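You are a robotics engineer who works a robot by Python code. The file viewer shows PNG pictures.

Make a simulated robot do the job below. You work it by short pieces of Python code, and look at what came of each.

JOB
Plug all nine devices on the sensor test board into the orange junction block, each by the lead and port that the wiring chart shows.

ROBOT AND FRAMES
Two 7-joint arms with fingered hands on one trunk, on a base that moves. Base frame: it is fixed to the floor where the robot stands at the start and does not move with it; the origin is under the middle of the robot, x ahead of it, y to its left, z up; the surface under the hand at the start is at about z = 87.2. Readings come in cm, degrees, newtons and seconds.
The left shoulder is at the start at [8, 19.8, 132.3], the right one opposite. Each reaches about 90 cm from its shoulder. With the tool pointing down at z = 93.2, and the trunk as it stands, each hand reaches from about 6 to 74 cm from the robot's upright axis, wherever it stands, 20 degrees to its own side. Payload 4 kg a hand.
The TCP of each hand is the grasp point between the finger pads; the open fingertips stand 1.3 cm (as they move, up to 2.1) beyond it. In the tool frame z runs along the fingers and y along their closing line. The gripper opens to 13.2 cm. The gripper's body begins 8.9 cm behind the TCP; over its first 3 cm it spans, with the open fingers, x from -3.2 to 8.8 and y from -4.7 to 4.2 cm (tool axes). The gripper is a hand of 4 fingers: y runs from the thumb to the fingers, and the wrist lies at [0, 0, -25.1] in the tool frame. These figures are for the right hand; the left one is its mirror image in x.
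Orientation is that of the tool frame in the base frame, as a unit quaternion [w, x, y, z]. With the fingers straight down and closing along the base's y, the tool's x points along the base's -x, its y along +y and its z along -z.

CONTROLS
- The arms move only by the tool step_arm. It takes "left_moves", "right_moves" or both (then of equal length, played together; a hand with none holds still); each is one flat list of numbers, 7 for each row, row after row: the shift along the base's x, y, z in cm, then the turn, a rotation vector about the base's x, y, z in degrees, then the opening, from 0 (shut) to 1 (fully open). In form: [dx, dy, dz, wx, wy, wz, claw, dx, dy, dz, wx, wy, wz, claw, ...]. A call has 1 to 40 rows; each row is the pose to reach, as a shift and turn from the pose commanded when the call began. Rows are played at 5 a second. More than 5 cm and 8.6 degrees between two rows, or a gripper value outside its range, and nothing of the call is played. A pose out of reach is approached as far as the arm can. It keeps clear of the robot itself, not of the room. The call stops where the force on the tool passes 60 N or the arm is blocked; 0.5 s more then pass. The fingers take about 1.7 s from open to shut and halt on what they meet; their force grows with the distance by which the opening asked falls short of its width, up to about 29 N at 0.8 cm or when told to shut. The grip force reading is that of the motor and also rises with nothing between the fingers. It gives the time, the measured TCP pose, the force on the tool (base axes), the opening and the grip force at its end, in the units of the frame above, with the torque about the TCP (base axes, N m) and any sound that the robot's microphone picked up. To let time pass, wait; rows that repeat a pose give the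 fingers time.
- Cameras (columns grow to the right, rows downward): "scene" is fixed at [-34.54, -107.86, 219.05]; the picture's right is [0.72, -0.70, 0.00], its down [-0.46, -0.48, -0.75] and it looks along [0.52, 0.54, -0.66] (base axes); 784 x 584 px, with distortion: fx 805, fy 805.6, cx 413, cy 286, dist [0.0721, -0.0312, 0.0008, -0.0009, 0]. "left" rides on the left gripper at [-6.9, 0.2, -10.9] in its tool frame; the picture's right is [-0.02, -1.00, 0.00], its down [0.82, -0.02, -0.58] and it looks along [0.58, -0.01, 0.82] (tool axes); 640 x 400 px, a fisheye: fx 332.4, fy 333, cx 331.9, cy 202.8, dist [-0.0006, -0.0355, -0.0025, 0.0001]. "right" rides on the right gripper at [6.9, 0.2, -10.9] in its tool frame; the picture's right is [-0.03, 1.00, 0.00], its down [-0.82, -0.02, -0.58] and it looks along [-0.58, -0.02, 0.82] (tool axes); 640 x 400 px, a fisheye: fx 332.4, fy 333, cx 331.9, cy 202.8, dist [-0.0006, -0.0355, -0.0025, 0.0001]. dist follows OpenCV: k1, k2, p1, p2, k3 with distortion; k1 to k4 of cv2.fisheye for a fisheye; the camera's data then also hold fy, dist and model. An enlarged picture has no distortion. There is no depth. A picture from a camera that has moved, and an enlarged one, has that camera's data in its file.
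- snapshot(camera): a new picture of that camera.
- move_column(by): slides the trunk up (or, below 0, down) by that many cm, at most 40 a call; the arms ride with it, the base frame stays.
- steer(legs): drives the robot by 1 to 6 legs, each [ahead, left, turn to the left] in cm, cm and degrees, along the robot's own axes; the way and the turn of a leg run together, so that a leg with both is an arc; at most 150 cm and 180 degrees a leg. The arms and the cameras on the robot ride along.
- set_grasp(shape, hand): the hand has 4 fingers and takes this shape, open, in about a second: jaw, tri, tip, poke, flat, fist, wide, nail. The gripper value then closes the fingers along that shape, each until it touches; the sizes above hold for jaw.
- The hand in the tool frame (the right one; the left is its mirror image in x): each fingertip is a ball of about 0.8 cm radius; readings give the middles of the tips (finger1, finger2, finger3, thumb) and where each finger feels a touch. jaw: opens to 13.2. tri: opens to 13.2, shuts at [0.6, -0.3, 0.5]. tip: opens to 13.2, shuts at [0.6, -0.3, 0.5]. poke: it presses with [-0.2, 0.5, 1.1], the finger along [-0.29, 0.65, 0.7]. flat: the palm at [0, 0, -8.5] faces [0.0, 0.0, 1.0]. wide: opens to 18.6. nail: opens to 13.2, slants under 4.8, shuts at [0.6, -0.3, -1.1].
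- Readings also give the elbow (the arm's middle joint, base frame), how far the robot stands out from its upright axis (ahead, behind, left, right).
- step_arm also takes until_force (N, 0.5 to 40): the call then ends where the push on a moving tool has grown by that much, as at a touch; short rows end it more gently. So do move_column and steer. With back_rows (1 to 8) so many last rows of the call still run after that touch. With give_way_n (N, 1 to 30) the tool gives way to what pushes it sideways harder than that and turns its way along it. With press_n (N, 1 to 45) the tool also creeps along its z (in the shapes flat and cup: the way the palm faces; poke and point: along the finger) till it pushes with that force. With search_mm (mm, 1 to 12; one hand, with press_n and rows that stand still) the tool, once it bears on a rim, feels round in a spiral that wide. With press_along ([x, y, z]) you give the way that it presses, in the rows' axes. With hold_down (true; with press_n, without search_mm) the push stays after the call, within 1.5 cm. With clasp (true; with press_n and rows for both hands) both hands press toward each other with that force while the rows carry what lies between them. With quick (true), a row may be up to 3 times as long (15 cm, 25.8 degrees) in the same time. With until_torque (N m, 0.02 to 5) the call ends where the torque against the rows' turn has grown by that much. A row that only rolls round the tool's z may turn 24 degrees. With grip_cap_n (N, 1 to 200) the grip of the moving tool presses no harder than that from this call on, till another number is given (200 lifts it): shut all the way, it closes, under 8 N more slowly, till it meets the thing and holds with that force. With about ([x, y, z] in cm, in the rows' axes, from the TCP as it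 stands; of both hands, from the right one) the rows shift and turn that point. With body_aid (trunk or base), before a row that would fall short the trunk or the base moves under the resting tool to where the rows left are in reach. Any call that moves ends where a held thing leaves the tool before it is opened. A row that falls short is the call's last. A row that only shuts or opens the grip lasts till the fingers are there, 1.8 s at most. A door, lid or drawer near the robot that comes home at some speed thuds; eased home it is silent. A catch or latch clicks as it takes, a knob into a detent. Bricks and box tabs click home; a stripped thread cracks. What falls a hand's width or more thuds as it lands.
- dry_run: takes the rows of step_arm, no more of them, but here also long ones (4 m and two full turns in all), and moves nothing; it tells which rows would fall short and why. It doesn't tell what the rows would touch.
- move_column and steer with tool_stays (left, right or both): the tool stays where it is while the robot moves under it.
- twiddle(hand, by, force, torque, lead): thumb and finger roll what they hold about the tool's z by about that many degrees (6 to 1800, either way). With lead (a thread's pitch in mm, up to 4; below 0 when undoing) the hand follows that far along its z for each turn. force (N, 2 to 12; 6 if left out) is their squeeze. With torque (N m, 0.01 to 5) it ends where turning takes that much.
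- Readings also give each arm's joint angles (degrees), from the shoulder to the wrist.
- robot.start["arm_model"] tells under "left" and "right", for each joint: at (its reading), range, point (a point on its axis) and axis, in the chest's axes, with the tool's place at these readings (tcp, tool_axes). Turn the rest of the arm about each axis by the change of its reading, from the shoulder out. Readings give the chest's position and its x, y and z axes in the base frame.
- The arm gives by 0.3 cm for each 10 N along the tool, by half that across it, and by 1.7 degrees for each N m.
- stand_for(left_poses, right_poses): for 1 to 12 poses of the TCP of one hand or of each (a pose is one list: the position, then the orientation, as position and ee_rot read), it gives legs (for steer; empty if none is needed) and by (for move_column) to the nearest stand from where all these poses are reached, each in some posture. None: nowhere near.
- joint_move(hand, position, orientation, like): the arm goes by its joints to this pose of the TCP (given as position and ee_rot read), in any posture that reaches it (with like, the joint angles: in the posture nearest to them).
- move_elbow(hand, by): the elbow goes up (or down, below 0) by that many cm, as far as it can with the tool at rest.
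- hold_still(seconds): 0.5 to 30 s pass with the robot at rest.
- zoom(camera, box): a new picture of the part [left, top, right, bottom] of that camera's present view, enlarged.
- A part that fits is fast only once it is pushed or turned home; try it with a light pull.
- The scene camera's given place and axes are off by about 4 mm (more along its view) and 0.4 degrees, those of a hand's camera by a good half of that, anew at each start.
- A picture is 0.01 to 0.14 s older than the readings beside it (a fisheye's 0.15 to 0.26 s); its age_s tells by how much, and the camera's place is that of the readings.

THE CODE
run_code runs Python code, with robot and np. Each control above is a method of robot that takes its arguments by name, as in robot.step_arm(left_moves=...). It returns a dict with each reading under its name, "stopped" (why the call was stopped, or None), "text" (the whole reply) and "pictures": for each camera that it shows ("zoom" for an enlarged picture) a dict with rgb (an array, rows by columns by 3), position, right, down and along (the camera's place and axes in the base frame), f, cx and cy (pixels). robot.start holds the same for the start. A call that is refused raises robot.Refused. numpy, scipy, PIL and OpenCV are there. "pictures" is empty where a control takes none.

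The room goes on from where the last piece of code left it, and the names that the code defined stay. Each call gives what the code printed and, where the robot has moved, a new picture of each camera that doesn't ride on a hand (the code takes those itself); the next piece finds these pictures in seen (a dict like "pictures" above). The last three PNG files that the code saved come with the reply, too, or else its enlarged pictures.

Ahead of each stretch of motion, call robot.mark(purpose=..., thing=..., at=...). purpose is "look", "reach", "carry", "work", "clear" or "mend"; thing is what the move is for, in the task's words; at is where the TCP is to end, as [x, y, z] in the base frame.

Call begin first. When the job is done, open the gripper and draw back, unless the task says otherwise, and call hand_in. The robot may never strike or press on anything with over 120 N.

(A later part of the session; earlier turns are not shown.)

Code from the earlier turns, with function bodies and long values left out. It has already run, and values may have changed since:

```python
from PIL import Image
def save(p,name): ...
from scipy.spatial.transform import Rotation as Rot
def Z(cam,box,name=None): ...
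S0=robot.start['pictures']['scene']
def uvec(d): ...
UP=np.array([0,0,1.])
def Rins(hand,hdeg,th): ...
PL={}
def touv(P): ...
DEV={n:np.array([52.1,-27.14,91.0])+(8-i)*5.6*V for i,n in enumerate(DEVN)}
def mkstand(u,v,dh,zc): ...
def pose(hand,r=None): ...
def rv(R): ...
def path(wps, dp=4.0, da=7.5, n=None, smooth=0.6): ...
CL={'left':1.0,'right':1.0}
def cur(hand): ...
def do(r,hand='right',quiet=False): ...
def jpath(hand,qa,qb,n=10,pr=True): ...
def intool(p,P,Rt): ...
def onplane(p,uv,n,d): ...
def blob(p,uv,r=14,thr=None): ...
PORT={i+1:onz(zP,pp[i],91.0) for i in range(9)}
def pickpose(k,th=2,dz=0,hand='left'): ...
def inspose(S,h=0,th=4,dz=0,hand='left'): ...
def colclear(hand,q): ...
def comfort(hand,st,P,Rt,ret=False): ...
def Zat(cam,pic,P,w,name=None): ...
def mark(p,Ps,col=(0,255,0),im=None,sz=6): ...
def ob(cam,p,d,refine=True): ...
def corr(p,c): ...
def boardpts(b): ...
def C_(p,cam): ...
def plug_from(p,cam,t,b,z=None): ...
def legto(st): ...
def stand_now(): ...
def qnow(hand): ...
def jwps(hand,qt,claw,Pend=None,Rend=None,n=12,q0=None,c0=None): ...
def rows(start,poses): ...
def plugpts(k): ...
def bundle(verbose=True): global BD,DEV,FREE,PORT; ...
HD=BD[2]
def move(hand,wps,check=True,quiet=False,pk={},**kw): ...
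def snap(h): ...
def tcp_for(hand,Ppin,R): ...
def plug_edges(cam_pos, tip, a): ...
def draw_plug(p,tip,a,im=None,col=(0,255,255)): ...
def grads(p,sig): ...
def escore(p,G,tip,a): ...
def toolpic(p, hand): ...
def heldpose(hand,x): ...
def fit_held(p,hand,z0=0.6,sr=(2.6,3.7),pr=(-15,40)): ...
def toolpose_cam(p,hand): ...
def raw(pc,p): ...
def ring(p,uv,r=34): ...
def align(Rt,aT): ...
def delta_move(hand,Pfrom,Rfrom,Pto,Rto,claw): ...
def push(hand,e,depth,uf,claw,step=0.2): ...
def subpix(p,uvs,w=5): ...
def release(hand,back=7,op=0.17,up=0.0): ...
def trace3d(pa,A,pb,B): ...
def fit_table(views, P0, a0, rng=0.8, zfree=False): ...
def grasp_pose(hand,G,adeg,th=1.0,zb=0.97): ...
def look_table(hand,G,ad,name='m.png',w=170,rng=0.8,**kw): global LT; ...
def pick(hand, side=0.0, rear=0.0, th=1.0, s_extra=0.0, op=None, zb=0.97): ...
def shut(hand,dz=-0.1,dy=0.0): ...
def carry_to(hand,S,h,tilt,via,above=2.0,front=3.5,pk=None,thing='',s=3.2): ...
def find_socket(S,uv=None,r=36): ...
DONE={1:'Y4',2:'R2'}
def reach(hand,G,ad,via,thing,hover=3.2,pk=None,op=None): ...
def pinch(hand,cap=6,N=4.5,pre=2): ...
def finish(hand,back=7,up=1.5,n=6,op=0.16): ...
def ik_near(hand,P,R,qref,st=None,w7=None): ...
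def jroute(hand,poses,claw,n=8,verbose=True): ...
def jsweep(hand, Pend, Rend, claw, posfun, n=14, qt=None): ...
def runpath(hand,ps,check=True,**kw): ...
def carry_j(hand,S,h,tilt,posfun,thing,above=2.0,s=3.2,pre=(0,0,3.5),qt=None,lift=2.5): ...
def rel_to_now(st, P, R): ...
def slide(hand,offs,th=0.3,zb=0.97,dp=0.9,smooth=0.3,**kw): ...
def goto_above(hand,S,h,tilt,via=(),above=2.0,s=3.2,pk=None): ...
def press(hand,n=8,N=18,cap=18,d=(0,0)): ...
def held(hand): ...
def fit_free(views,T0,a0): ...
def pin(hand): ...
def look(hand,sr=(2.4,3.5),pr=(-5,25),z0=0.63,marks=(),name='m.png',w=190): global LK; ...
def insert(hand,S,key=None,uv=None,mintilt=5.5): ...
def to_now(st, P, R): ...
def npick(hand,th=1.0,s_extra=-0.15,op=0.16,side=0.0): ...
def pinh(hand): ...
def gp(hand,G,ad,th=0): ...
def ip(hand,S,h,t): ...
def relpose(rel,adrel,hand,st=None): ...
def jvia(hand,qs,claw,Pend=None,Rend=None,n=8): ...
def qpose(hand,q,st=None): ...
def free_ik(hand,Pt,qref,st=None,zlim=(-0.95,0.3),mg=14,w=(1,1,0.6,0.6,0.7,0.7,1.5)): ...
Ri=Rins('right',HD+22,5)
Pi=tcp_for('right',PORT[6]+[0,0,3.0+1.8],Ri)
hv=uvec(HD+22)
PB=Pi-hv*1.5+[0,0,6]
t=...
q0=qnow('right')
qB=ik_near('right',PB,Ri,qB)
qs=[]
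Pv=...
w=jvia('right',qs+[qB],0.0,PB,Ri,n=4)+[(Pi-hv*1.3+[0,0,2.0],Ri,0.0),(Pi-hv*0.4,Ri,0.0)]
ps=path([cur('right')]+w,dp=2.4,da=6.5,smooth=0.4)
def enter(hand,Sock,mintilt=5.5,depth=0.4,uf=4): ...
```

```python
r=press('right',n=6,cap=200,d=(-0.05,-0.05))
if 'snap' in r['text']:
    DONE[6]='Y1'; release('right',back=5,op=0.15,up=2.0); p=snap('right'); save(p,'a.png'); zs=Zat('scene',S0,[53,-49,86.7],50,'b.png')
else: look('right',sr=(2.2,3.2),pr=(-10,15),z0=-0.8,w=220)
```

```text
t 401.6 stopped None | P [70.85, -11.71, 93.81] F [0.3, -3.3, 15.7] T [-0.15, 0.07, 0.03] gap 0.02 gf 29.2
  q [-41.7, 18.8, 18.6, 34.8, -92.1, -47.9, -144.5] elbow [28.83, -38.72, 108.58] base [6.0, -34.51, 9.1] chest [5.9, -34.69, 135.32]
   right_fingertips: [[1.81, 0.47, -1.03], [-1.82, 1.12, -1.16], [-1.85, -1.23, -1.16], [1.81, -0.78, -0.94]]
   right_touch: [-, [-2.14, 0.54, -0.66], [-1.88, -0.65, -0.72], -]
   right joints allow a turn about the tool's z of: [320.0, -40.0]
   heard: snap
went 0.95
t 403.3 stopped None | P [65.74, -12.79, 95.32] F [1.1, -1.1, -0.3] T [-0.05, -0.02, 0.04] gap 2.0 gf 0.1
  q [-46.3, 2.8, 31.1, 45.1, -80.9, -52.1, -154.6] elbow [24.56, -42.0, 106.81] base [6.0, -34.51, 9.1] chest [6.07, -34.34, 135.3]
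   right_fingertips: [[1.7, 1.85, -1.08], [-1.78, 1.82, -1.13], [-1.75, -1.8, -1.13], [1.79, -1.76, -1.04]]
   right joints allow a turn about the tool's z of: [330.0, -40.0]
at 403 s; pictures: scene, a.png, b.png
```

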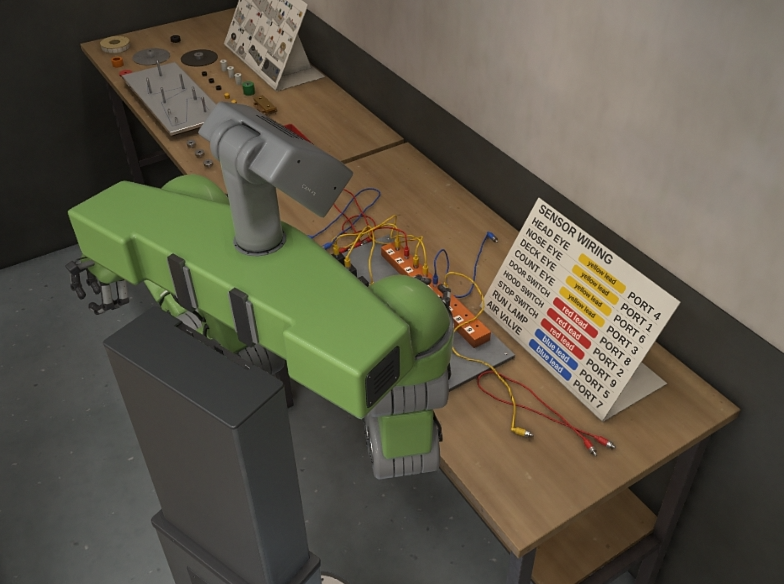

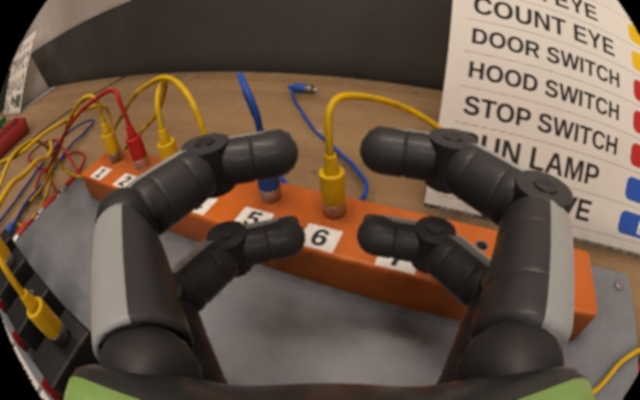

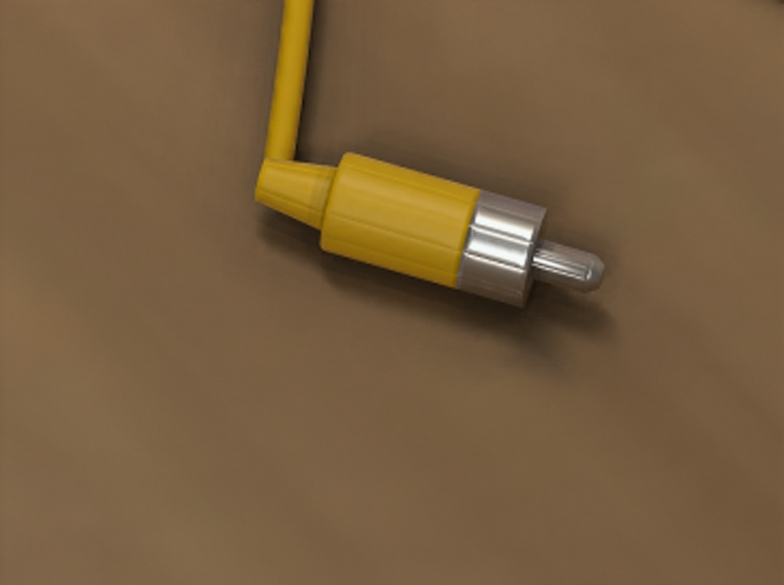

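```python
PL['Y1a'],L=plug_from(zs,'scene',(603,273),(259,180)); print(PL['Y1a'],L)
G,ad=PL['Y1a']; Pg,Rg=grasp_pose('right',G,ad,0,1.3); print(comfort('right',stand_now(),Pg,Rg,True),comfort('right',stand_now(),Pg+[0,0,4],Rg,True))
res=[]
for u in (-40,-35,-30):
    for v in (48,54,60,66,72):
      for dh in (20,30,40,50):
          st=mkstand(u,v,dh,135); c,q=comfort('right',st,*ip('right',DEV['DECK'],0,1),True)
          if c>10: res.append((c,u,v,dh,q,comfort('right',st,np.array([68,16,112.]),Rins('right',HD+10,5),True)))
res.sort(reverse=True); print(*res[:12],sep='\n')
```

```text
(array([ 53.59, -48.68,  86.7 ]), np.float64(-63.670281782613344)) 4.731254429702253
(17, [0, -2, 16, 98, 59, -147, 42]) (15, [0, -18, 50, 80, 59, -147, 42])
(33, -35, 60, 50, [-33, -31, 22, 89, -59, -100, -139], (3, [-23, -10, 14, 116, -47, -82, 169]))
(30, -30, 60, 50, [-47, -31, 22, 89, -48, -119, -130], (5, [-32, -53, 84, 70, -56, -87, -167]))
(30, -30, 60, 40, [-52, -29, 29, 80, -52, -112, -133], (4, [-40, -44, 84, 61, -57, -85, -168]))
(30, -35, 66, 40, [-38, -31, 13, 97, -63, -93, -142], (6, [-28, -14, 15, 119, -46, -77, 166]))
(28, -30, 72, 40, [-55, -38, 7, 107, -50, -115, -128], (2, [-35, -17, -4, 141, -48, -84, 170]))
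(28, -35, 66, 30, [-45, -31, 25, 86, -66, -89, -144], (7, [-37, -6, 12, 114, -46, -76, 165]))
(27, -30, 66, 40, [-53, -31, 12, 99, -51, -113, -133], (3, [-38, -58, 82, 76, -57, -82, -169]))
(27, -35, 60, 40, [-41, -29, 29, 80, -61, -97, -141], (4, [-32, -1, 7, 113, -47, -81, 168]))
(26, -30, 72, 20, [-59, -31, 12, 99, -63, -94, -142], (6, [-49, -15, 15, 120, -46, -78, 166]))
(26, -35, 72, 40, [-33, -40, 12, 104, -68, -87, -140], (11, [-22, -19, 6, 133, -44, -72, 161]))
(26, -35, 66, 20, [-51, -27, 30, 78, -68, -84, -146], (9, [-45, 5, 1, 114, -45, -74, 163]))
(26, -40, 72, 20, [-34, -39, 43, 72, -81, -64, -146], (19, [-32, -4, 10, 114, -39, -62, 153]))
at 403 s; pictures: none, as the robot has not moved
```

```python
P,Rt=pose('right'); Ph=Pg+[0,0,3.0]; P1=P-Rt[:,2]*3+[0,0,5]
robot.mark(purpose="reach",thing="free end of the yellow lead from port 6",at=Pg.round(1).tolist())
w=[(P1,Rt,0.16)]+jsweep('right',Ph+[0,0,4],Rg,0.16,[(P1,0.001),((59,-24,105),0.3),((54,-40,102),0.7)])+[(Ph,Rg,0.16)]
ps=path([cur('right')]+w,dp=3,da=8.3,smooth=0.35); print(len(ps))
for p_,R_,c_ in ps[::4]: print(p_.round(),'z',R_[:,2].round(2),'cam',(p_+R_@[8.8,0,-10.9]).round(),'wrist',(p_-25*R_[:,2]).round())
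```

```text
q [ -46.3    2.8   31.1   45.1  -80.9  -52.1 -154.6] -> [   1.  -25.   67.   70.   59. -147.   42.]
35
[ 65. -13.  97.] z [ 0.98  0.19 -0.08] cam [ 55. -15. 106.] wrist [ 41. -18.  99.]
[ 62. -16. 101.] z [ 0.99  0.04 -0.13] cam [ 52. -19. 111.] wrist [ 37. -17. 105.]
[ 61. -19. 103.] z [ 0.95 -0.18 -0.26] cam [ 51. -24. 112.] wrist [ 37. -15. 109.]
[ 59. -23. 105.] z [ 0.84 -0.35 -0.42] cam [ 48. -28. 112.] wrist [ 38. -15. 115.]
[ 58. -28. 104.] z [ 0.67 -0.44 -0.59] cam [ 45. -31. 111.] wrist [ 41. -17. 119.]
[ 56. -33. 103.] z [ 0.48 -0.44 -0.75] cam [ 44. -32. 109.] wrist [ 44. -22. 122.]
[ 55. -38. 102.] z [ 0.28 -0.36 -0.89] cam [ 43. -34. 109.] wrist [ 47. -29. 124.]
[ 54. -43.  99.] z [ 0.11 -0.2  -0.97] cam [ 45. -36. 107.] wrist [ 51. -38. 123.]
[ 53. -47.  93.] z [ 0.   -0.01 -1.  ] cam [ 49. -39. 104.] wrist [ 53. -47. 118.]
at 403 s; pictures: none, as the robot has not moved
```

```python
r=runpath('right',ps)
look_table('right',G,ad,rng=0.6,w=190)
```

```text
t 410.7 stopped None | P [53.02, -47.04, 89.45] F [0.5, -0.5, 0.4] T [-0.01, 0.01, -0.04] gap 2.03 gf 0.1
  q [0.4, -31.6, 76.9, 56.3, 45.8, -127.8, 28.6] elbow [22.67, -51.82, 111.98] base [6.0, -34.51, 9.1] chest [6.23, -34.56, 135.36]
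   right_fingertips: [[1.7, 1.85, -1.08], [-1.75, 1.83, -0.96], [-1.75, -1.8, -1.13], [1.79, -1.76, -1.04]]
   right joints allow a turn about the tool's z of: [150.0, -230.0]
plug [ 53.76 -48.68  86.73] head -64.6 pitch -0.7 score 2.95 shift [0.16 0.   0.03]
at 411 s; pictures: scene, m.png
```

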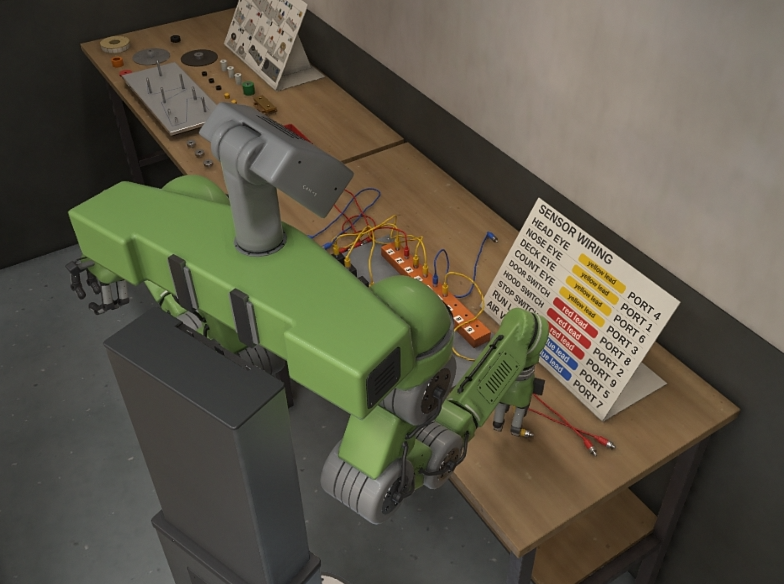

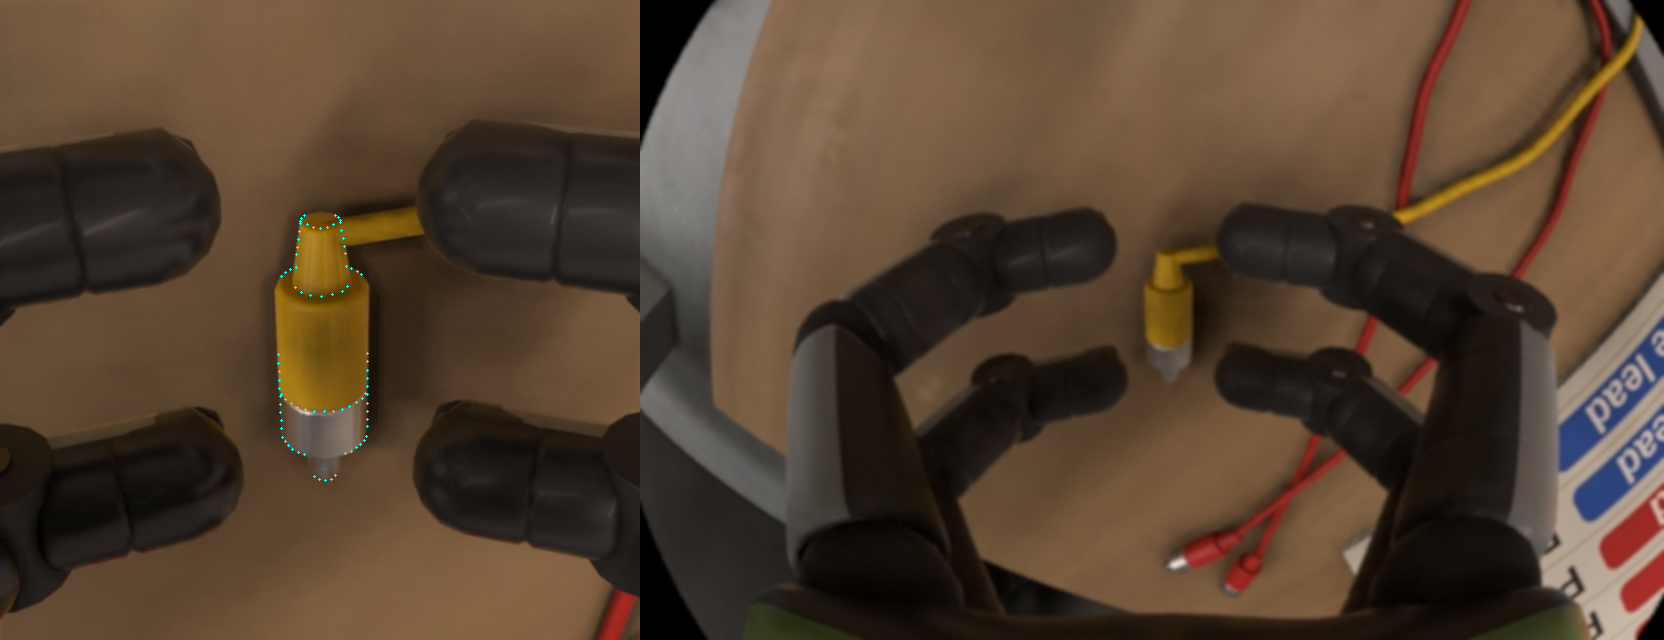

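```python
npick('right',th=0.3,s_extra=-0.05)
stD=mkstand(-35,62,42,135)
Rd=Rins('right',HD,1); Pd=tcp_for('right',DEV['DECK']+[0,0,3.0+1.8],Rd)
qD=ik_near('right',Pd+[0,0,8],Rd,np.array([-38,-31,22,89,-60,-98,-140.]),st=stD); print(qD)
qv,c=free_ik('right',np.array([66,14,113.]),qD,st=stD,mg=22); Pv,Rv,pts=qpose('right',qv,stD); print(qv.round(),Pv,Rv[:,2],Rv[:,0],pts[5]); Pn,Rn=to_now(stD,Pv,Rv); print(Pn,legto(stD))
```

```text
t 414.2 stopped None | P [53.01, -47.21, 85.58] F [0.0, -0.7, 2.2] T [-0.02, 0.0, 0.0] gap 0.39 gf 4.8
  q [0.4, -30.0, 70.5, 57.0, 40.4, -119.8, 24.2] elbow [22.41, -52.03, 110.44] base [6.0, -34.51, 9.1] chest [6.19, -34.57, 135.37]
   right_fingertips: [[1.8, 0.39, -1.21], [-1.87, 1.34, -1.11], [-1.8, -1.3, -1.06], [1.83, -0.81, -1.2]]
   right_touch: [-, [-1.76, 0.66, -0.98], [-1.79, -0.74, -0.98], -]
   right joints allow a turn about the tool's z of: [150.0, -210.0]
held s,pitch,y,yaw,z [ 3.   -0.25  0.03  0.04 -0.98] score 2.78 | tip [ 55.19 -51.55  86.72] axis [ 0.43 -0.9   0.01]
[ -38.76  -41.68   39.22   98.46  -58.55  -96.89 -156.81]
[ -32.  -31.   51.   92.  -55.  -85. -150.] [ 65.99  14.   113.  ] [ 0.99 -0.1  -0.04] [-0.01 -0.49  0.87] [ 41.    16.48 114.  ]
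[ 61.58 -44.65 113.  ] [17.248221399930976, 33.27691443973981, 22.144036169048377]
at 414 s; pictures: scene, m.png
```

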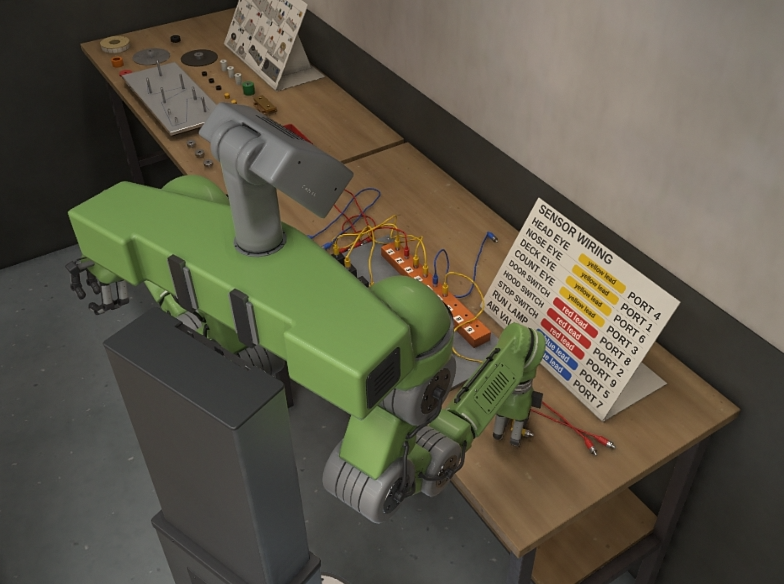

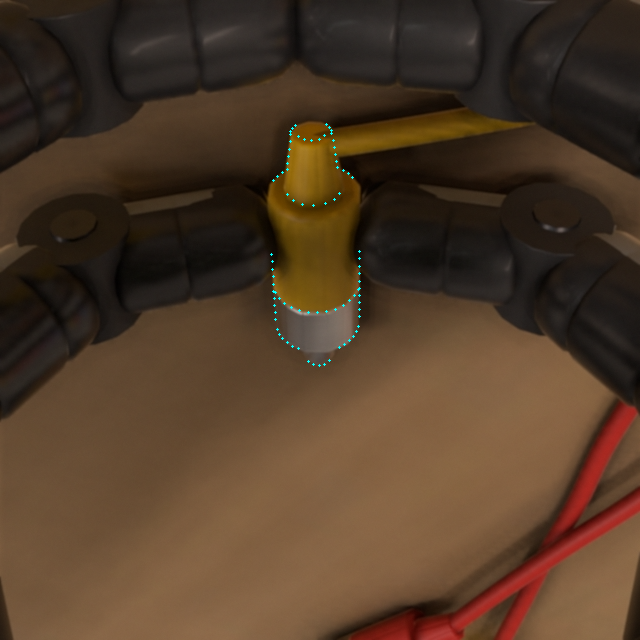

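```python
for u,v,dh in ((-36,46,24),(-36,50,24),(-36,50,30),(-34,52,28),(-38,50,22)):
    st=mkstand(u,v,dh,135); c,q=comfort('right',st,*ip('right',DEV['DECK'],0,1),True)
    qv,cv=free_ik('right',np.array([80,9,119.]),np.array(q,float),st=st,mg=20); Pv,Rv,pts=qpose('right',qv,st)
    print(u,v,dh,c,q,'via',qv.round(),round(cv,1),Rv[:,2].round(2),'pre',to_now(st,Pv,Rv)[0].round(),touv(to_now(st,Pv,Rv)[0]).round())
```

```text
-36 46 24 16 [-55, 10, 36, 22, -65, -95, -129] via [ -36.   30.   44.   25.  -63.  -68. -129.] 1.2 [ 0.99 -0.13 -0.05] pre [ 81. -18. 119.] [ 38.  55. 119.]
-36 50 24 21 [-54, -3, 42, 33, -65, -93, -134] via [ -35.   19.   51.   32.  -62.  -67. -134.] 1.3 [ 0.99 -0.14 -0.03] pre [ 80. -22. 119.] [ 37.  51. 119.]
-36 50 30 21 [-50, -9, 47, 34, -64, -95, -133] via [ -29.   13.   57.   33.  -61.  -70. -133.] 1.4 [ 0.99 -0.16 -0.03] pre [ 81. -29. 119.] [ 40.  44. 119.]
-34 52 28 17 [-53, -15, 60, 23, -62, -98, -128] via [ -32.    7.   69.   26.  -60.  -72. -128.] 1.4 [ 0.98 -0.18 -0.05] pre [ 78. -28. 119.] [ 37.  45. 119.]
-38 50 22 20 [-53, 1, 38, 33, -68, -89, -135] via [ -34.   23.   46.   31.  -64.  -62. -135.] 1.4 [ 0.99 -0.12 -0.01] pre [ 81. -20. 119.] [ 38.  54. 119.]
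at 414 s; pictures: none, as the robot has not moved
```

```python
stD=mkstand(-36,48,22,135); c,qd=comfort('right',stD,*ip('right',DEV['DECK'],0,1),True); print(c,qd)
qv,cv=free_ik('right',np.array([77,-12,121.]),np.array([-38,10,50,45,-62,-68,-135.]),mg=20); Pv,Rv,pts=qpose('right',qv); print(qv.round(),Pv,qpose('right',qv,stD)[0])
P,Rt=pose('right'); robot.mark(purpose="carry",thing="yellow lead from port 6 to DECK EYE",at=(Pd-[0,0,2.8]).round(1).tolist())
w=[(P+[0,0,2.5],Rt,0.0)]+jsweep('right',Pv,Rv,0.0,[(P+[0,0,2.5],0.001),((57,-42,102),0.3),((66,-27,117),0.68)],qt=qv)
ps=path([cur('right')]+w,dp=3,da=8.0,smooth=0.4); print(len(ps))
r=runpath('right',ps,grip_cap_n=12)
if r and not r['stopped']:
    r=do(robot.steer(legs=[legto(stD)]),'right')
look('right',sr=(2.6,3.5),pr=(-12,15),z0=-0.9,w=220); save(LK['p'],'a.png'); zs=Z('scene',[330,130,560,360],'b.png')
```

```text
18 [-56, 5, 42, 21, -66, -94, -130]
[ -39.   19.   49.   39.  -58.  -55. -135.] [ 76.99 -12.01 121.  ] [ 77.19  14.02 120.63]
q [   0.4  -30.    70.5   57.    40.4 -119.8   24.2] -> [ -39.   19.   49.   39.  -58.  -55. -135.]
28
t 415.1 stopped stopped in row 3 (right hand): the held thing left the tool; the commanded pose is now the measured one | P [53.12, -47.14, 87.11] F [0.0, -0.5, 0.3] T [-0.03, 0.01, 0.01] gap 0.26 gf 12.4
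  q [0.5, -31.0, 73.1, 57.0, 41.7, -122.0, 24.8] elbow [22.49, -51.82, 110.91] base [6.0, -34.51, 9.1] chest [6.24, -34.57, 135.36]
   right_fingertips: [[1.8, 0.39, -1.21], [-1.86, 1.18, -1.14], [-1.81, -1.22, -1.1], [1.8, -0.71, -1.21]]
   right_touch: [-, [-1.76, 0.69, -1.04], [-1.78, -0.68, -1.15], -]
   right joints allow a turn about the tool's z of: [150.0, -210.0]
   stopped in row 3 (right hand): the held thing left the tool; the commanded pose is now the measured one
held s,pitch,y,yaw,z [ 3.05  0.32  0.02  0.19 -0.98] score 2.37 | tip [ 55.45 -51.7   87.9 ] axis [ 0.45 -0.9   0.01]
at 415 s; pictures: scene, m.png, a.png, b.png
```

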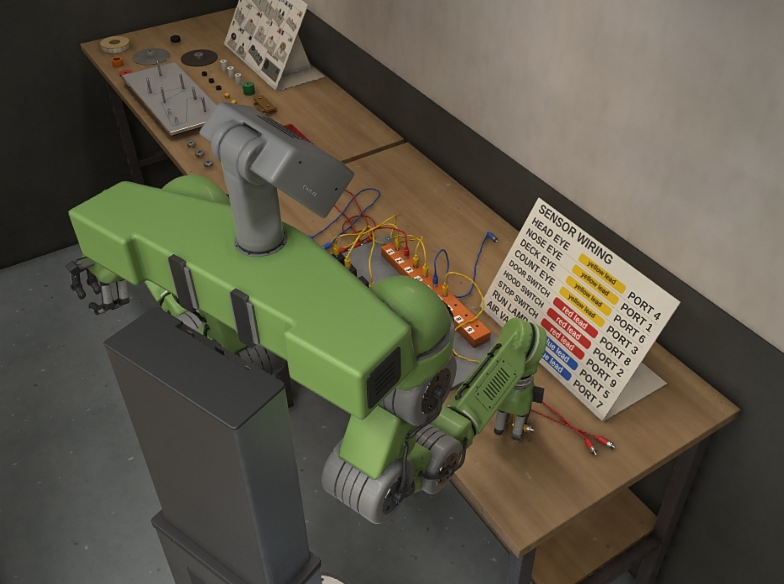

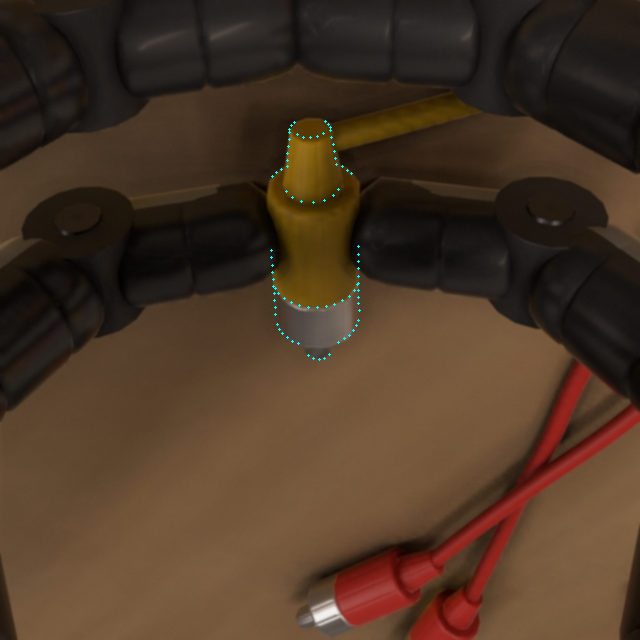

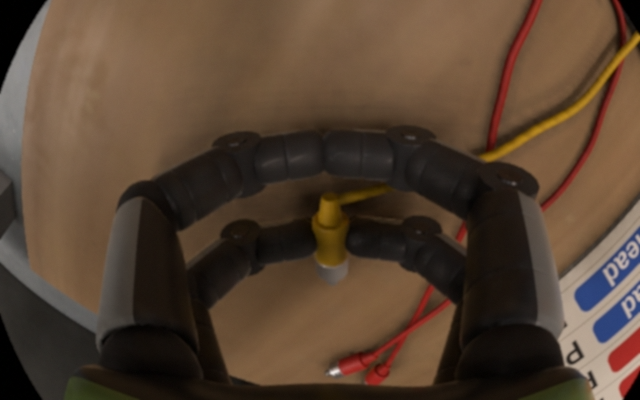

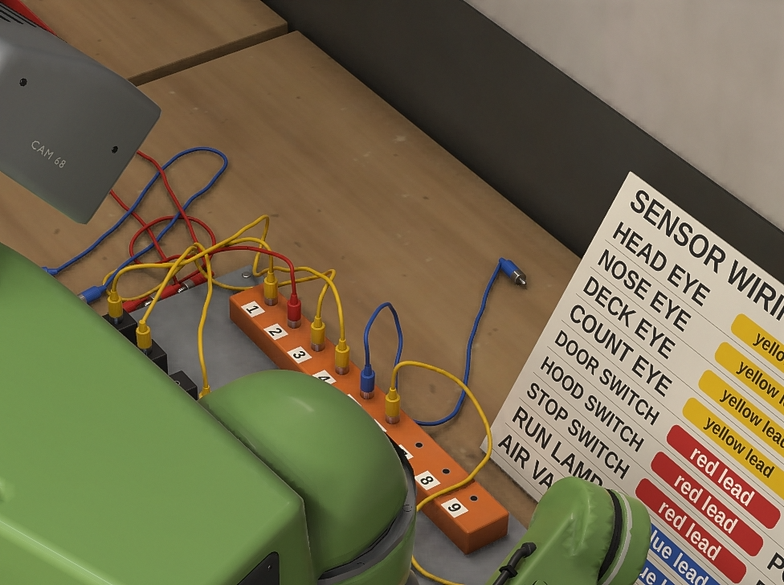

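```python
P,Rt=pose('right')
w=[(P+[0,0,1.5],Rt,0.0)]+jsweep('right',Pv,Rv,0.0,[(P+[0,0,1.5],0.001),((57,-42,102),0.3),((66,-27,117),0.68)],qt=qv)
ps=path([cur('right')]+w,dp=3,da=8.0,smooth=0.4); print(len(ps))
r=runpath('right',ps)
if r and not r['stopped']:
    r=do(robot.steer(legs=[legto(stD)]),'right')
look('right',sr=(2.6,3.5),pr=(-12,15),z0=-0.9,w=220); save(LK['p'],'a.png'); zs=Z('scene',[330,130,560,360],'b.png')
```

```text
q [   0.5  -31.    73.1   57.    41.7 -122.    24.8] -> [ -39.   19.   49.   39.  -58.  -55. -135.]
28
t 421.4 stopped None | P [76.84, -12.08, 120.94] F [0.5, 0.5, 0.3] T [0.03, 0.01, 0.0] gap 0.28 gf 11.9
  q [-38.9, 17.7, 46.8, 44.4, -55.6, -55.7, -138.0] elbow [32.0, -36.71, 114.97] base [6.0, -34.51, 9.1] chest [6.31, -34.4, 134.91]
   right_fingertips: [[1.8, 0.39, -1.21], [-1.86, 1.18, -1.14], [-1.81, -1.25, -1.19], [1.8, -0.71, -1.21]]
   right_touch: [-, [-1.8, 0.69, -1.0], [-1.81, -0.77, -1.11], -]
   right joints allow a turn about the tool's z of: [320.0, -40.0]
t 430.7 stopped None | P [77.03, 14.16, 120.77] F [-0.5, -0.3, 0.5] T [0.02, 0.01, -0.02] gap 0.25 gf 12.7
  q [-38.9, 17.8, 46.7, 44.4, -55.6, -55.7, -138.0] elbow [32.68, -11.98, 115.03] base [7.24, -11.58, 11.7] chest [7.31, -10.75, 134.95]
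   right_fingertips: [[1.8, 0.39, -1.21], [-1.86, 1.18, -1.14], [-1.81, -1.25, -1.19], [1.8, -0.71, -1.21]]
   right_touch: [-, [-1.82, 0.72, -0.98], [-1.79, -0.65, -1.11], -]
held s,pitch,y,yaw,z [ 3.06 -0.33  0.03  0.08 -0.89] score 2.59 | tip [ 75.65  17.7  117.93] axis [-0.1   0.8  -0.59]
at 433 s; pictures: scene, m.png, a.png, b.png
```

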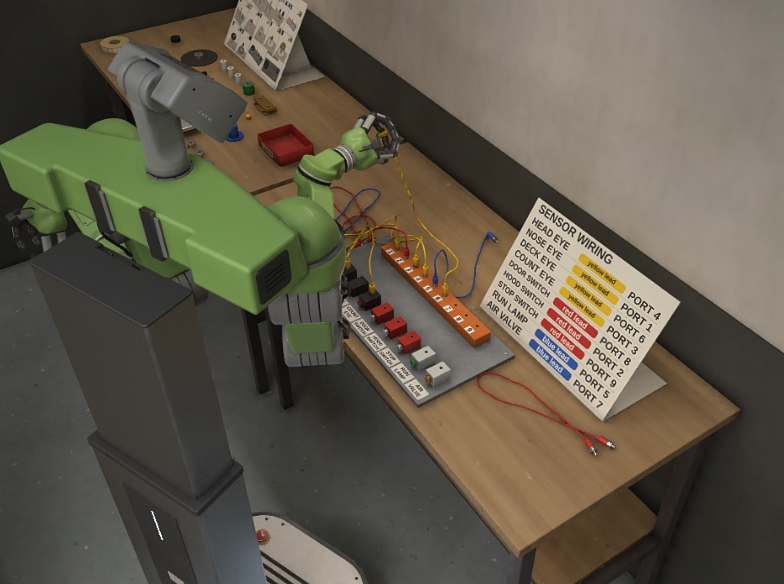

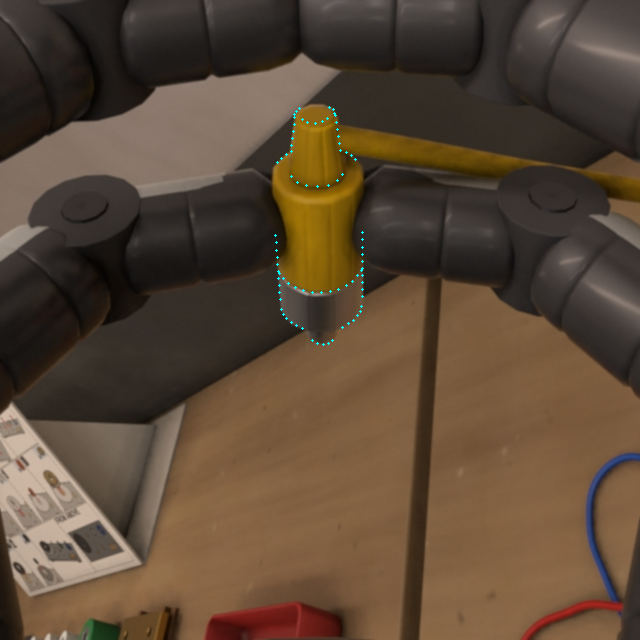

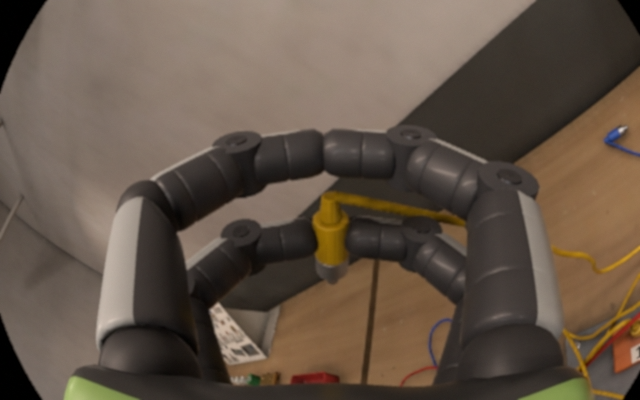

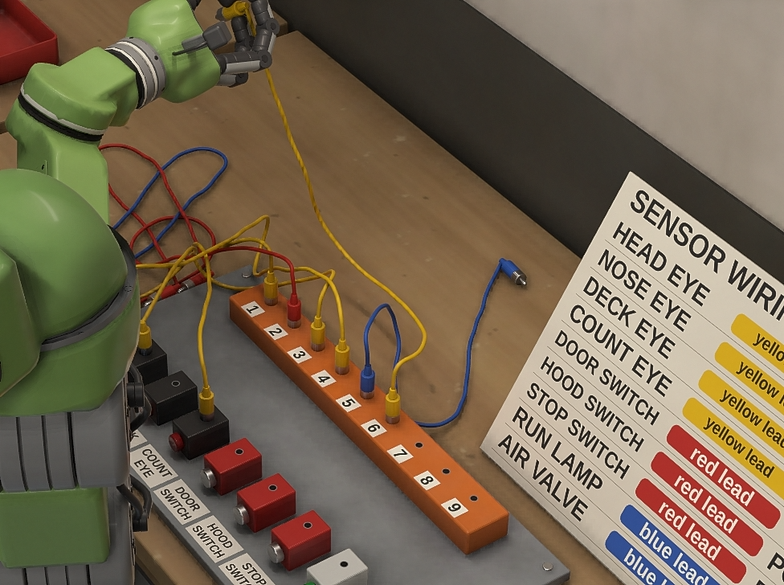

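```python
DEV['DECK']=np.array([58.8,6.07,90.22]); Rd=Rins('right',HD,0.5); Pd=tcp_for('right',DEV['DECK']+[0,0,3.05+1.8],Rd); hv=uvec(HD)
P,Rt=pose('right'); PB=Pd-hv*1.5+[0,0,7.5]; qB=ik_near('right',PB,Rd,np.array(qd,float))
w=jsweep('right',PB,Rd,0.0,[((75,12,110),0.45)],qt=qB)+[(Pd-hv*1.3+[0,0,2.0],Rd,0.0),(Pd-hv*0.4,Rd,0.0)]
ps=path([cur('right')]+w,dp=2.3,da=6.5,smooth=0.4); print(len(ps))
r=runpath('right',ps)
look('right',sr=(2.6,3.5),pr=(-12,15),z0=-0.9,w=220,marks=[DEV['DECK']]); save(LK['p'],'a.png'); zs=Z('scene',[300,150,530,360],'b.png')
```

```text
q [ -38.9   17.8   46.7   44.4  -55.6  -55.7 -138. ] -> [ -58.   -5.   42.   55.  -60.  -96. -153.]
18
t 436.6 stopped None | P [59.58, 5.9, 97.15] F [-0.4, 0.0, -0.9] T [-0.02, 0.01, 0.0] gap 0.24 gf 11.8
  q [-56.3, -0.1, 38.9, 39.2, -63.6, -94.2, -139.5] elbow [24.04, -16.67, 107.03] base [7.24, -11.58, 11.7] chest [7.1, -10.83, 134.97]
   right_fingertips: [[1.8, 0.39, -1.21], [-1.86, 1.18, -1.14], [-1.81, -1.25, -1.19], [1.8, -0.71, -1.21]]
   right_touch: [-, [-1.75, 0.69, -1.0], [-1.85, -0.74, -1.04], -]
   right joints allow a turn about the tool's z of: [320.0, -40.0]
held s,pitch,y,yaw,z [ 3.07  1.03  0.05 -0.49 -0.9 ] score 2.57 | tip [58.62  5.95 92.26] axis [ 0.01  0.01 -1.  ]
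at 437 s; pictures: scene, m.png, a.png, b.png
```

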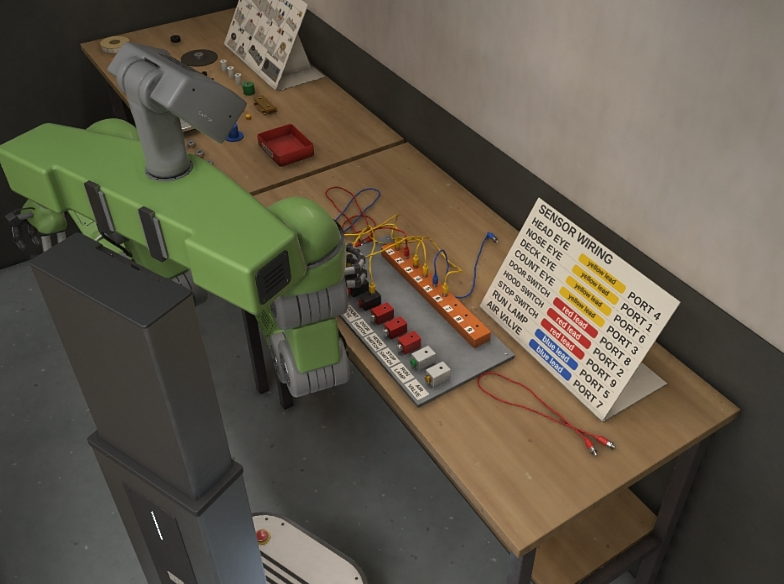

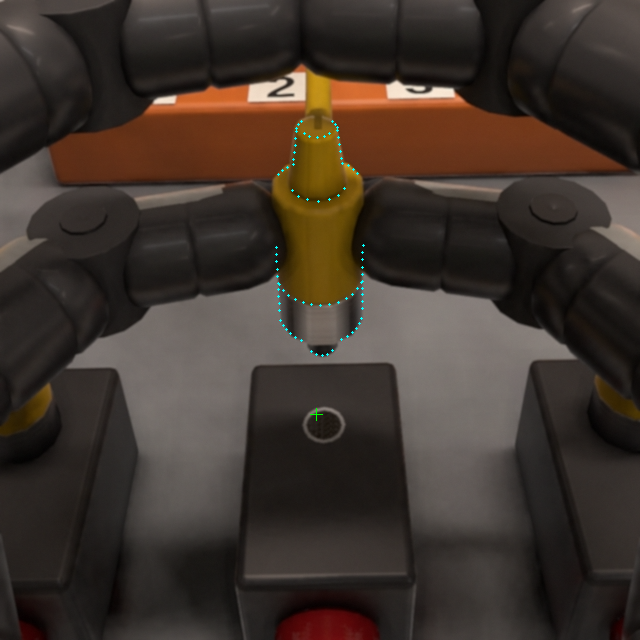

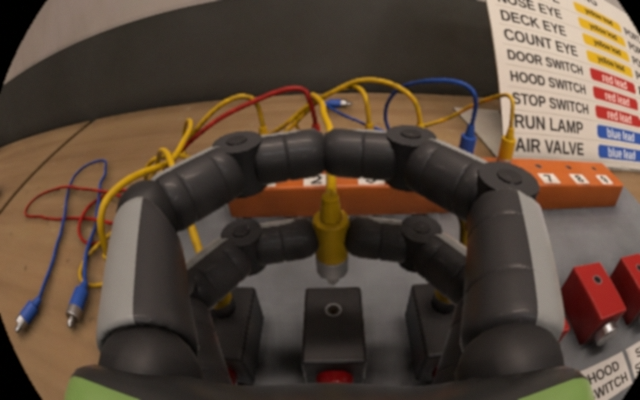

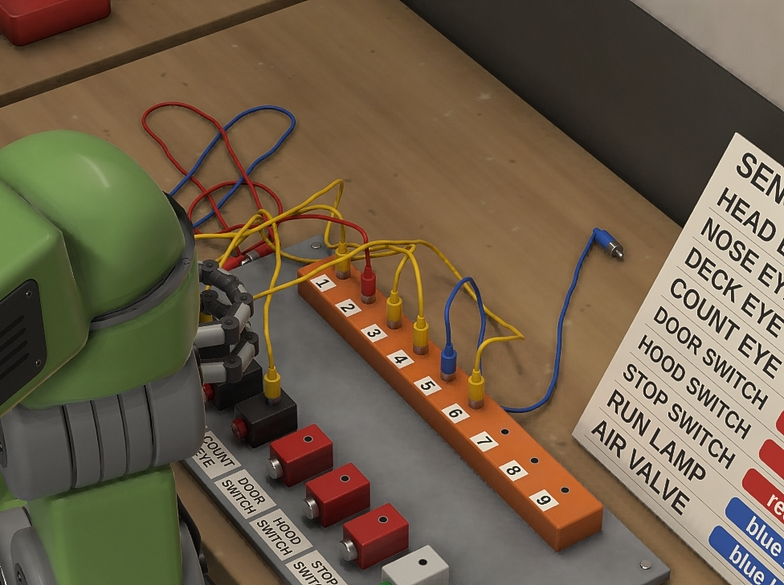

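```python
Sock=insert('right',DEV['DECK'],uv=(324,426),mintilt=0)
```

```text
socket px [324. 426.] at [58.51  5.97 90.22] off model [-0.29 -0.1   0.  ]
tilt 1.0 height 2.04 lateral [-0.11  0.02]
t 439.1 stopped stopped in row 7 (right hand): the force on the tool changed by as much as was asked; the commanded pose now lies on the row's line, as far along as the tool got | P [59.43, 5.98, 94.72] F [-1.0, -1.8, 0.6] T [0.01, -0.02, 0.01] gap 0.1 gf 29.1
  q [-56.6, 2.8, 35.3, 36.1, -63.7, -94.5, -136.2] elbow [24.04, -15.98, 107.1] base [7.24, -11.59, 11.7] chest [7.09, -10.85, 134.96]
   right_fingertips: [[1.8, 0.39, -1.21], [-1.78, 1.1, -1.17], [-1.81, -1.25, -1.19], [1.98, -0.56, -1.19]]
   right_touch: [-, [-1.8, 0.71, -1.1], [-1.98, -0.67, -1.09], -]
   right joints allow a turn about the tool's z of: [310.0, -40.0]
   stopped in row 7 (right hand): the force on the tool changed by as much as was asked; the commanded pose now lies on the row's line, as far along as the tool got
held s,pitch,y,yaw,z [ 3.11 -2.16  0.04  0.44 -0.88] score 2.43 | tip [58.27  5.92 89.94] axis [-0.06 -0.01 -1.  ]
at 439 s; pictures: scene, m1.png
```

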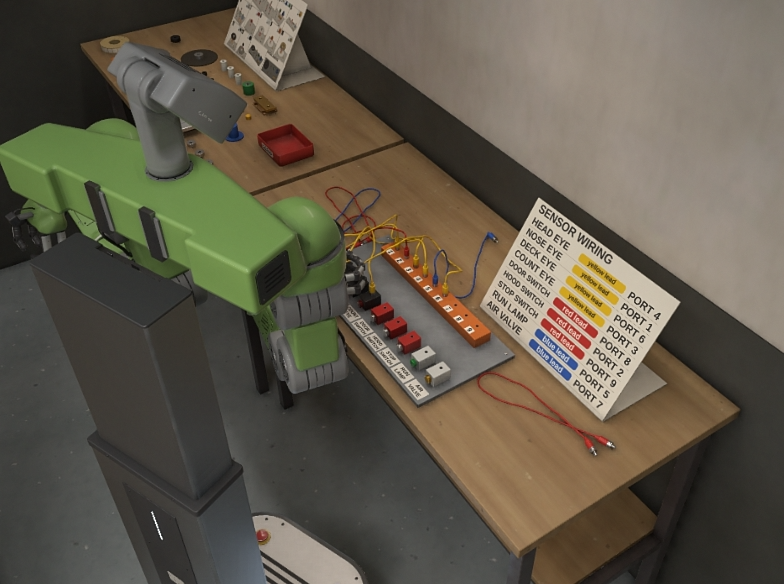

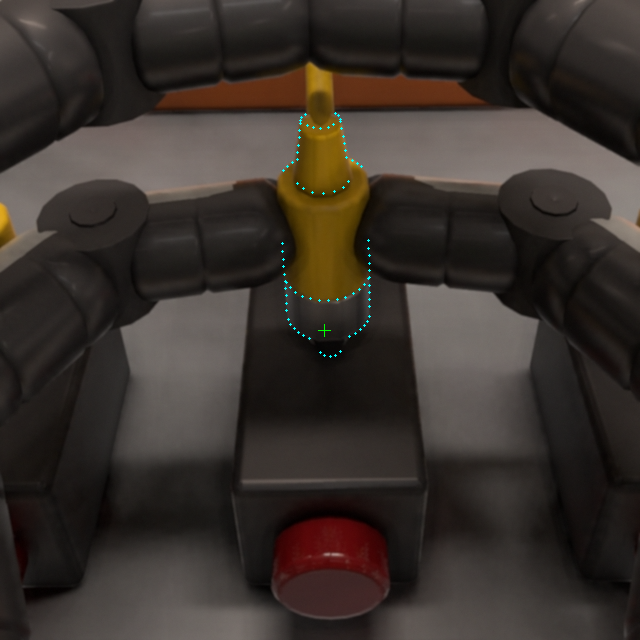

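```python
p=snap('right'); z_=Zat('right',p,Sock,70); im=z_['rgb'].astype(float); im=(255*(im/255)**0.5).astype(np.uint8)
Image.fromarray(mark(C_(z_,'right'),[Sock],im=im.copy())).save('a.png')
```

```text
at 439 s; pictures: a.png
```

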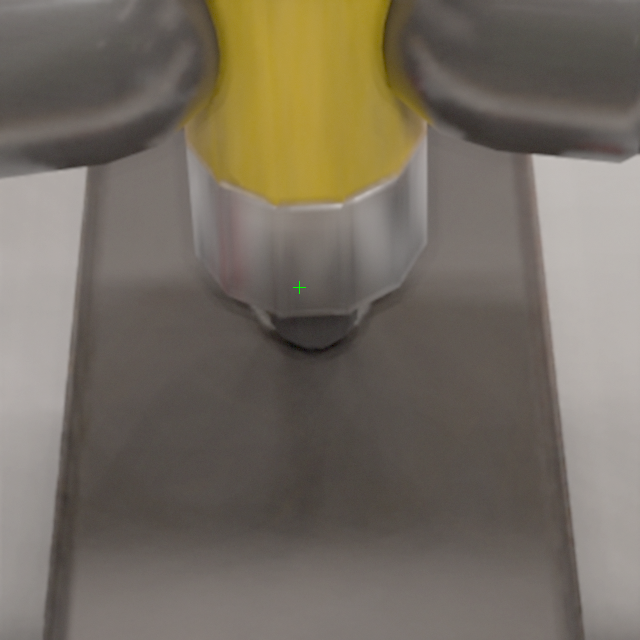

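```python
d=hv*0.3
r=do(robot.step_arm(right_moves=[0,0,0.3,0,0,0,0, d[0],d[1],0.3,0,0,0,0, d[0],d[1],0.1,0,0,0,0, d[0],d[1],-0.1,0,0,0,0, d[0],d[1],-0.3,0,0,0,0],until_force=4),'right')
look('right',sr=(2.8,3.3),pr=(-10,8),z0=-0.88,w=220,marks=[Sock])
def closeup(hand,S,name='a.png'):
    p=snap(hand); z_=Zat(hand,p,S,70); im=(255*(z_['rgb']/255.)**0.55).astype(np.uint8)
    Image.fromarray(mark(C_(z_,hand),[S],im=im.copy())).save(name)
closeup('right',Sock)
```

```text
t 440.5 stopped None | P [59.83, 5.85, 94.75] F [1.3, 1.4, 2.9] T [0.05, 0.01, -0.02] gap 0.1 gf 29.0
  q [-56.1, 3.1, 35.0, 35.9, -64.2, -93.9, -135.9] elbow [24.31, -15.91, 106.99] base [7.24, -11.58, 11.7] chest [7.05, -10.82, 134.97]
   right_fingertips: [[1.8, 0.39, -1.21], [-1.78, 1.1, -1.17], [-1.81, -1.25, -1.19], [1.98, -0.56, -1.19]]
   right_touch: [-, [-1.84, 0.58, -1.09], [-1.91, -0.74, -1.06], -]
   right joints allow a turn about the tool's z of: [310.0, -40.0]
held s,pitch,y,yaw,z [ 3.15 -3.16  0.03 -0.3  -0.85] score 2.65 | tip [58.61  5.92 89.82] axis [-0.07  0.01 -1.  ]
at 440 s; pictures: scene, m.png, a.png
```

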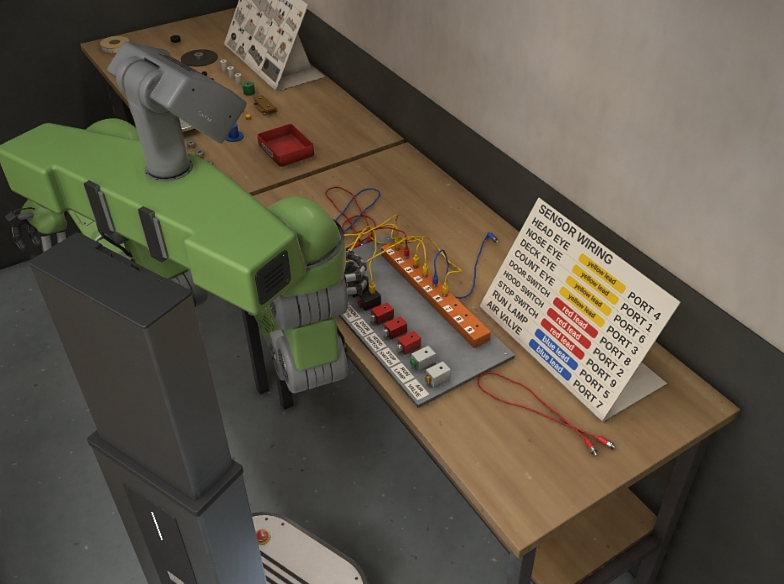

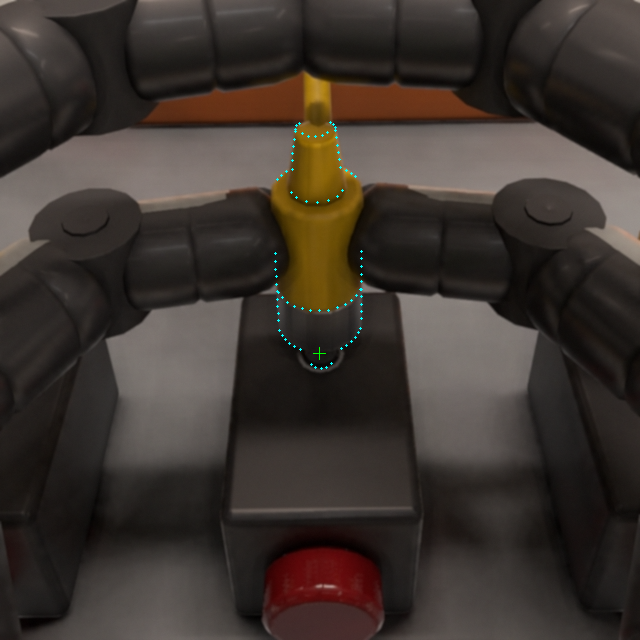

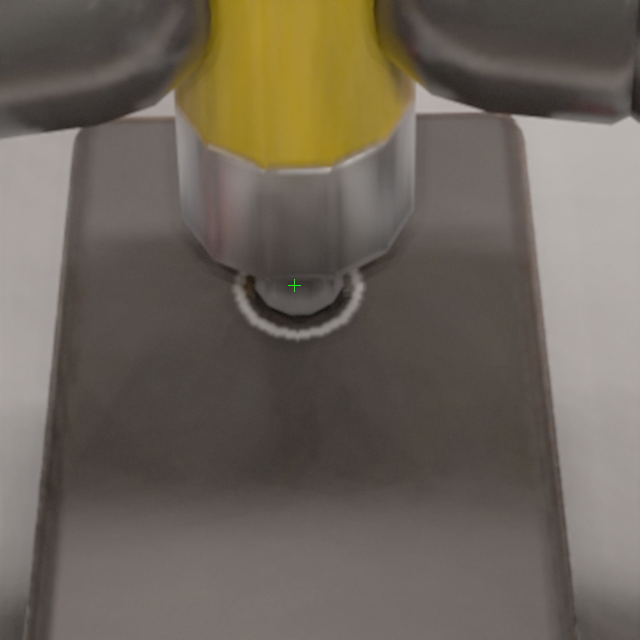

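```python
r=press('right',n=6,cap=200,d=(-0.1,0.02))
if 'snap' in r['text']:
    DONE['DECK']='Y1'; release('right',back=6,op=0.13,up=2.0); p=snap('right'); save(p,'a.png')
else: look('right',sr=(2.2,3.2),pr=(-10,15),z0=-0.85,w=220)
```

```text
t 441.9 stopped None | P [59.77, 5.87, 93.85] F [0.4, -2.3, 14.2] T [0.0, 0.1, 0.0] gap 0.1 gf 28.5
  q [-56.1, 5.5, 32.3, 33.8, -64.7, -94.3, -133.3] elbow [24.46, -15.07, 107.37] base [7.24, -11.59, 11.7] chest [7.03, -11.03, 134.88]
   right_fingertips: [[1.8, 0.39, -1.21], [-1.78, 1.1, -1.17], [-1.83, -1.08, -1.21], [1.98, -0.56, -1.19]]
   right_touch: [-, [-1.83, 0.65, -1.1], [-1.88, -0.63, -1.07], -]
   right joints allow a turn about the tool's z of: [310.0, -50.0]
   heard: snap
went 0.9
t 443.6 stopped None | P [53.54, 7.02, 95.29] F [-0.1, -0.2, -0.1] T [0.04, 0.01, 0.0] gap 1.61 gf 0.1
  q [-64.5, -0.2, 36.9, 39.1, -56.9, -104.7, -133.3] elbow [22.01, -16.62, 106.67] base [7.24, -11.58, 11.7] chest [7.13, -10.85, 134.95]
   right_fingertips: [[1.79, 1.58, -1.13], [-1.77, 1.66, -1.01], [-1.79, -1.71, -1.0], [1.91, -1.78, -1.14]]
   right joints allow a turn about the tool's z of: [310.0, -40.0]
at 444 s; pictures: scene, a.png
```

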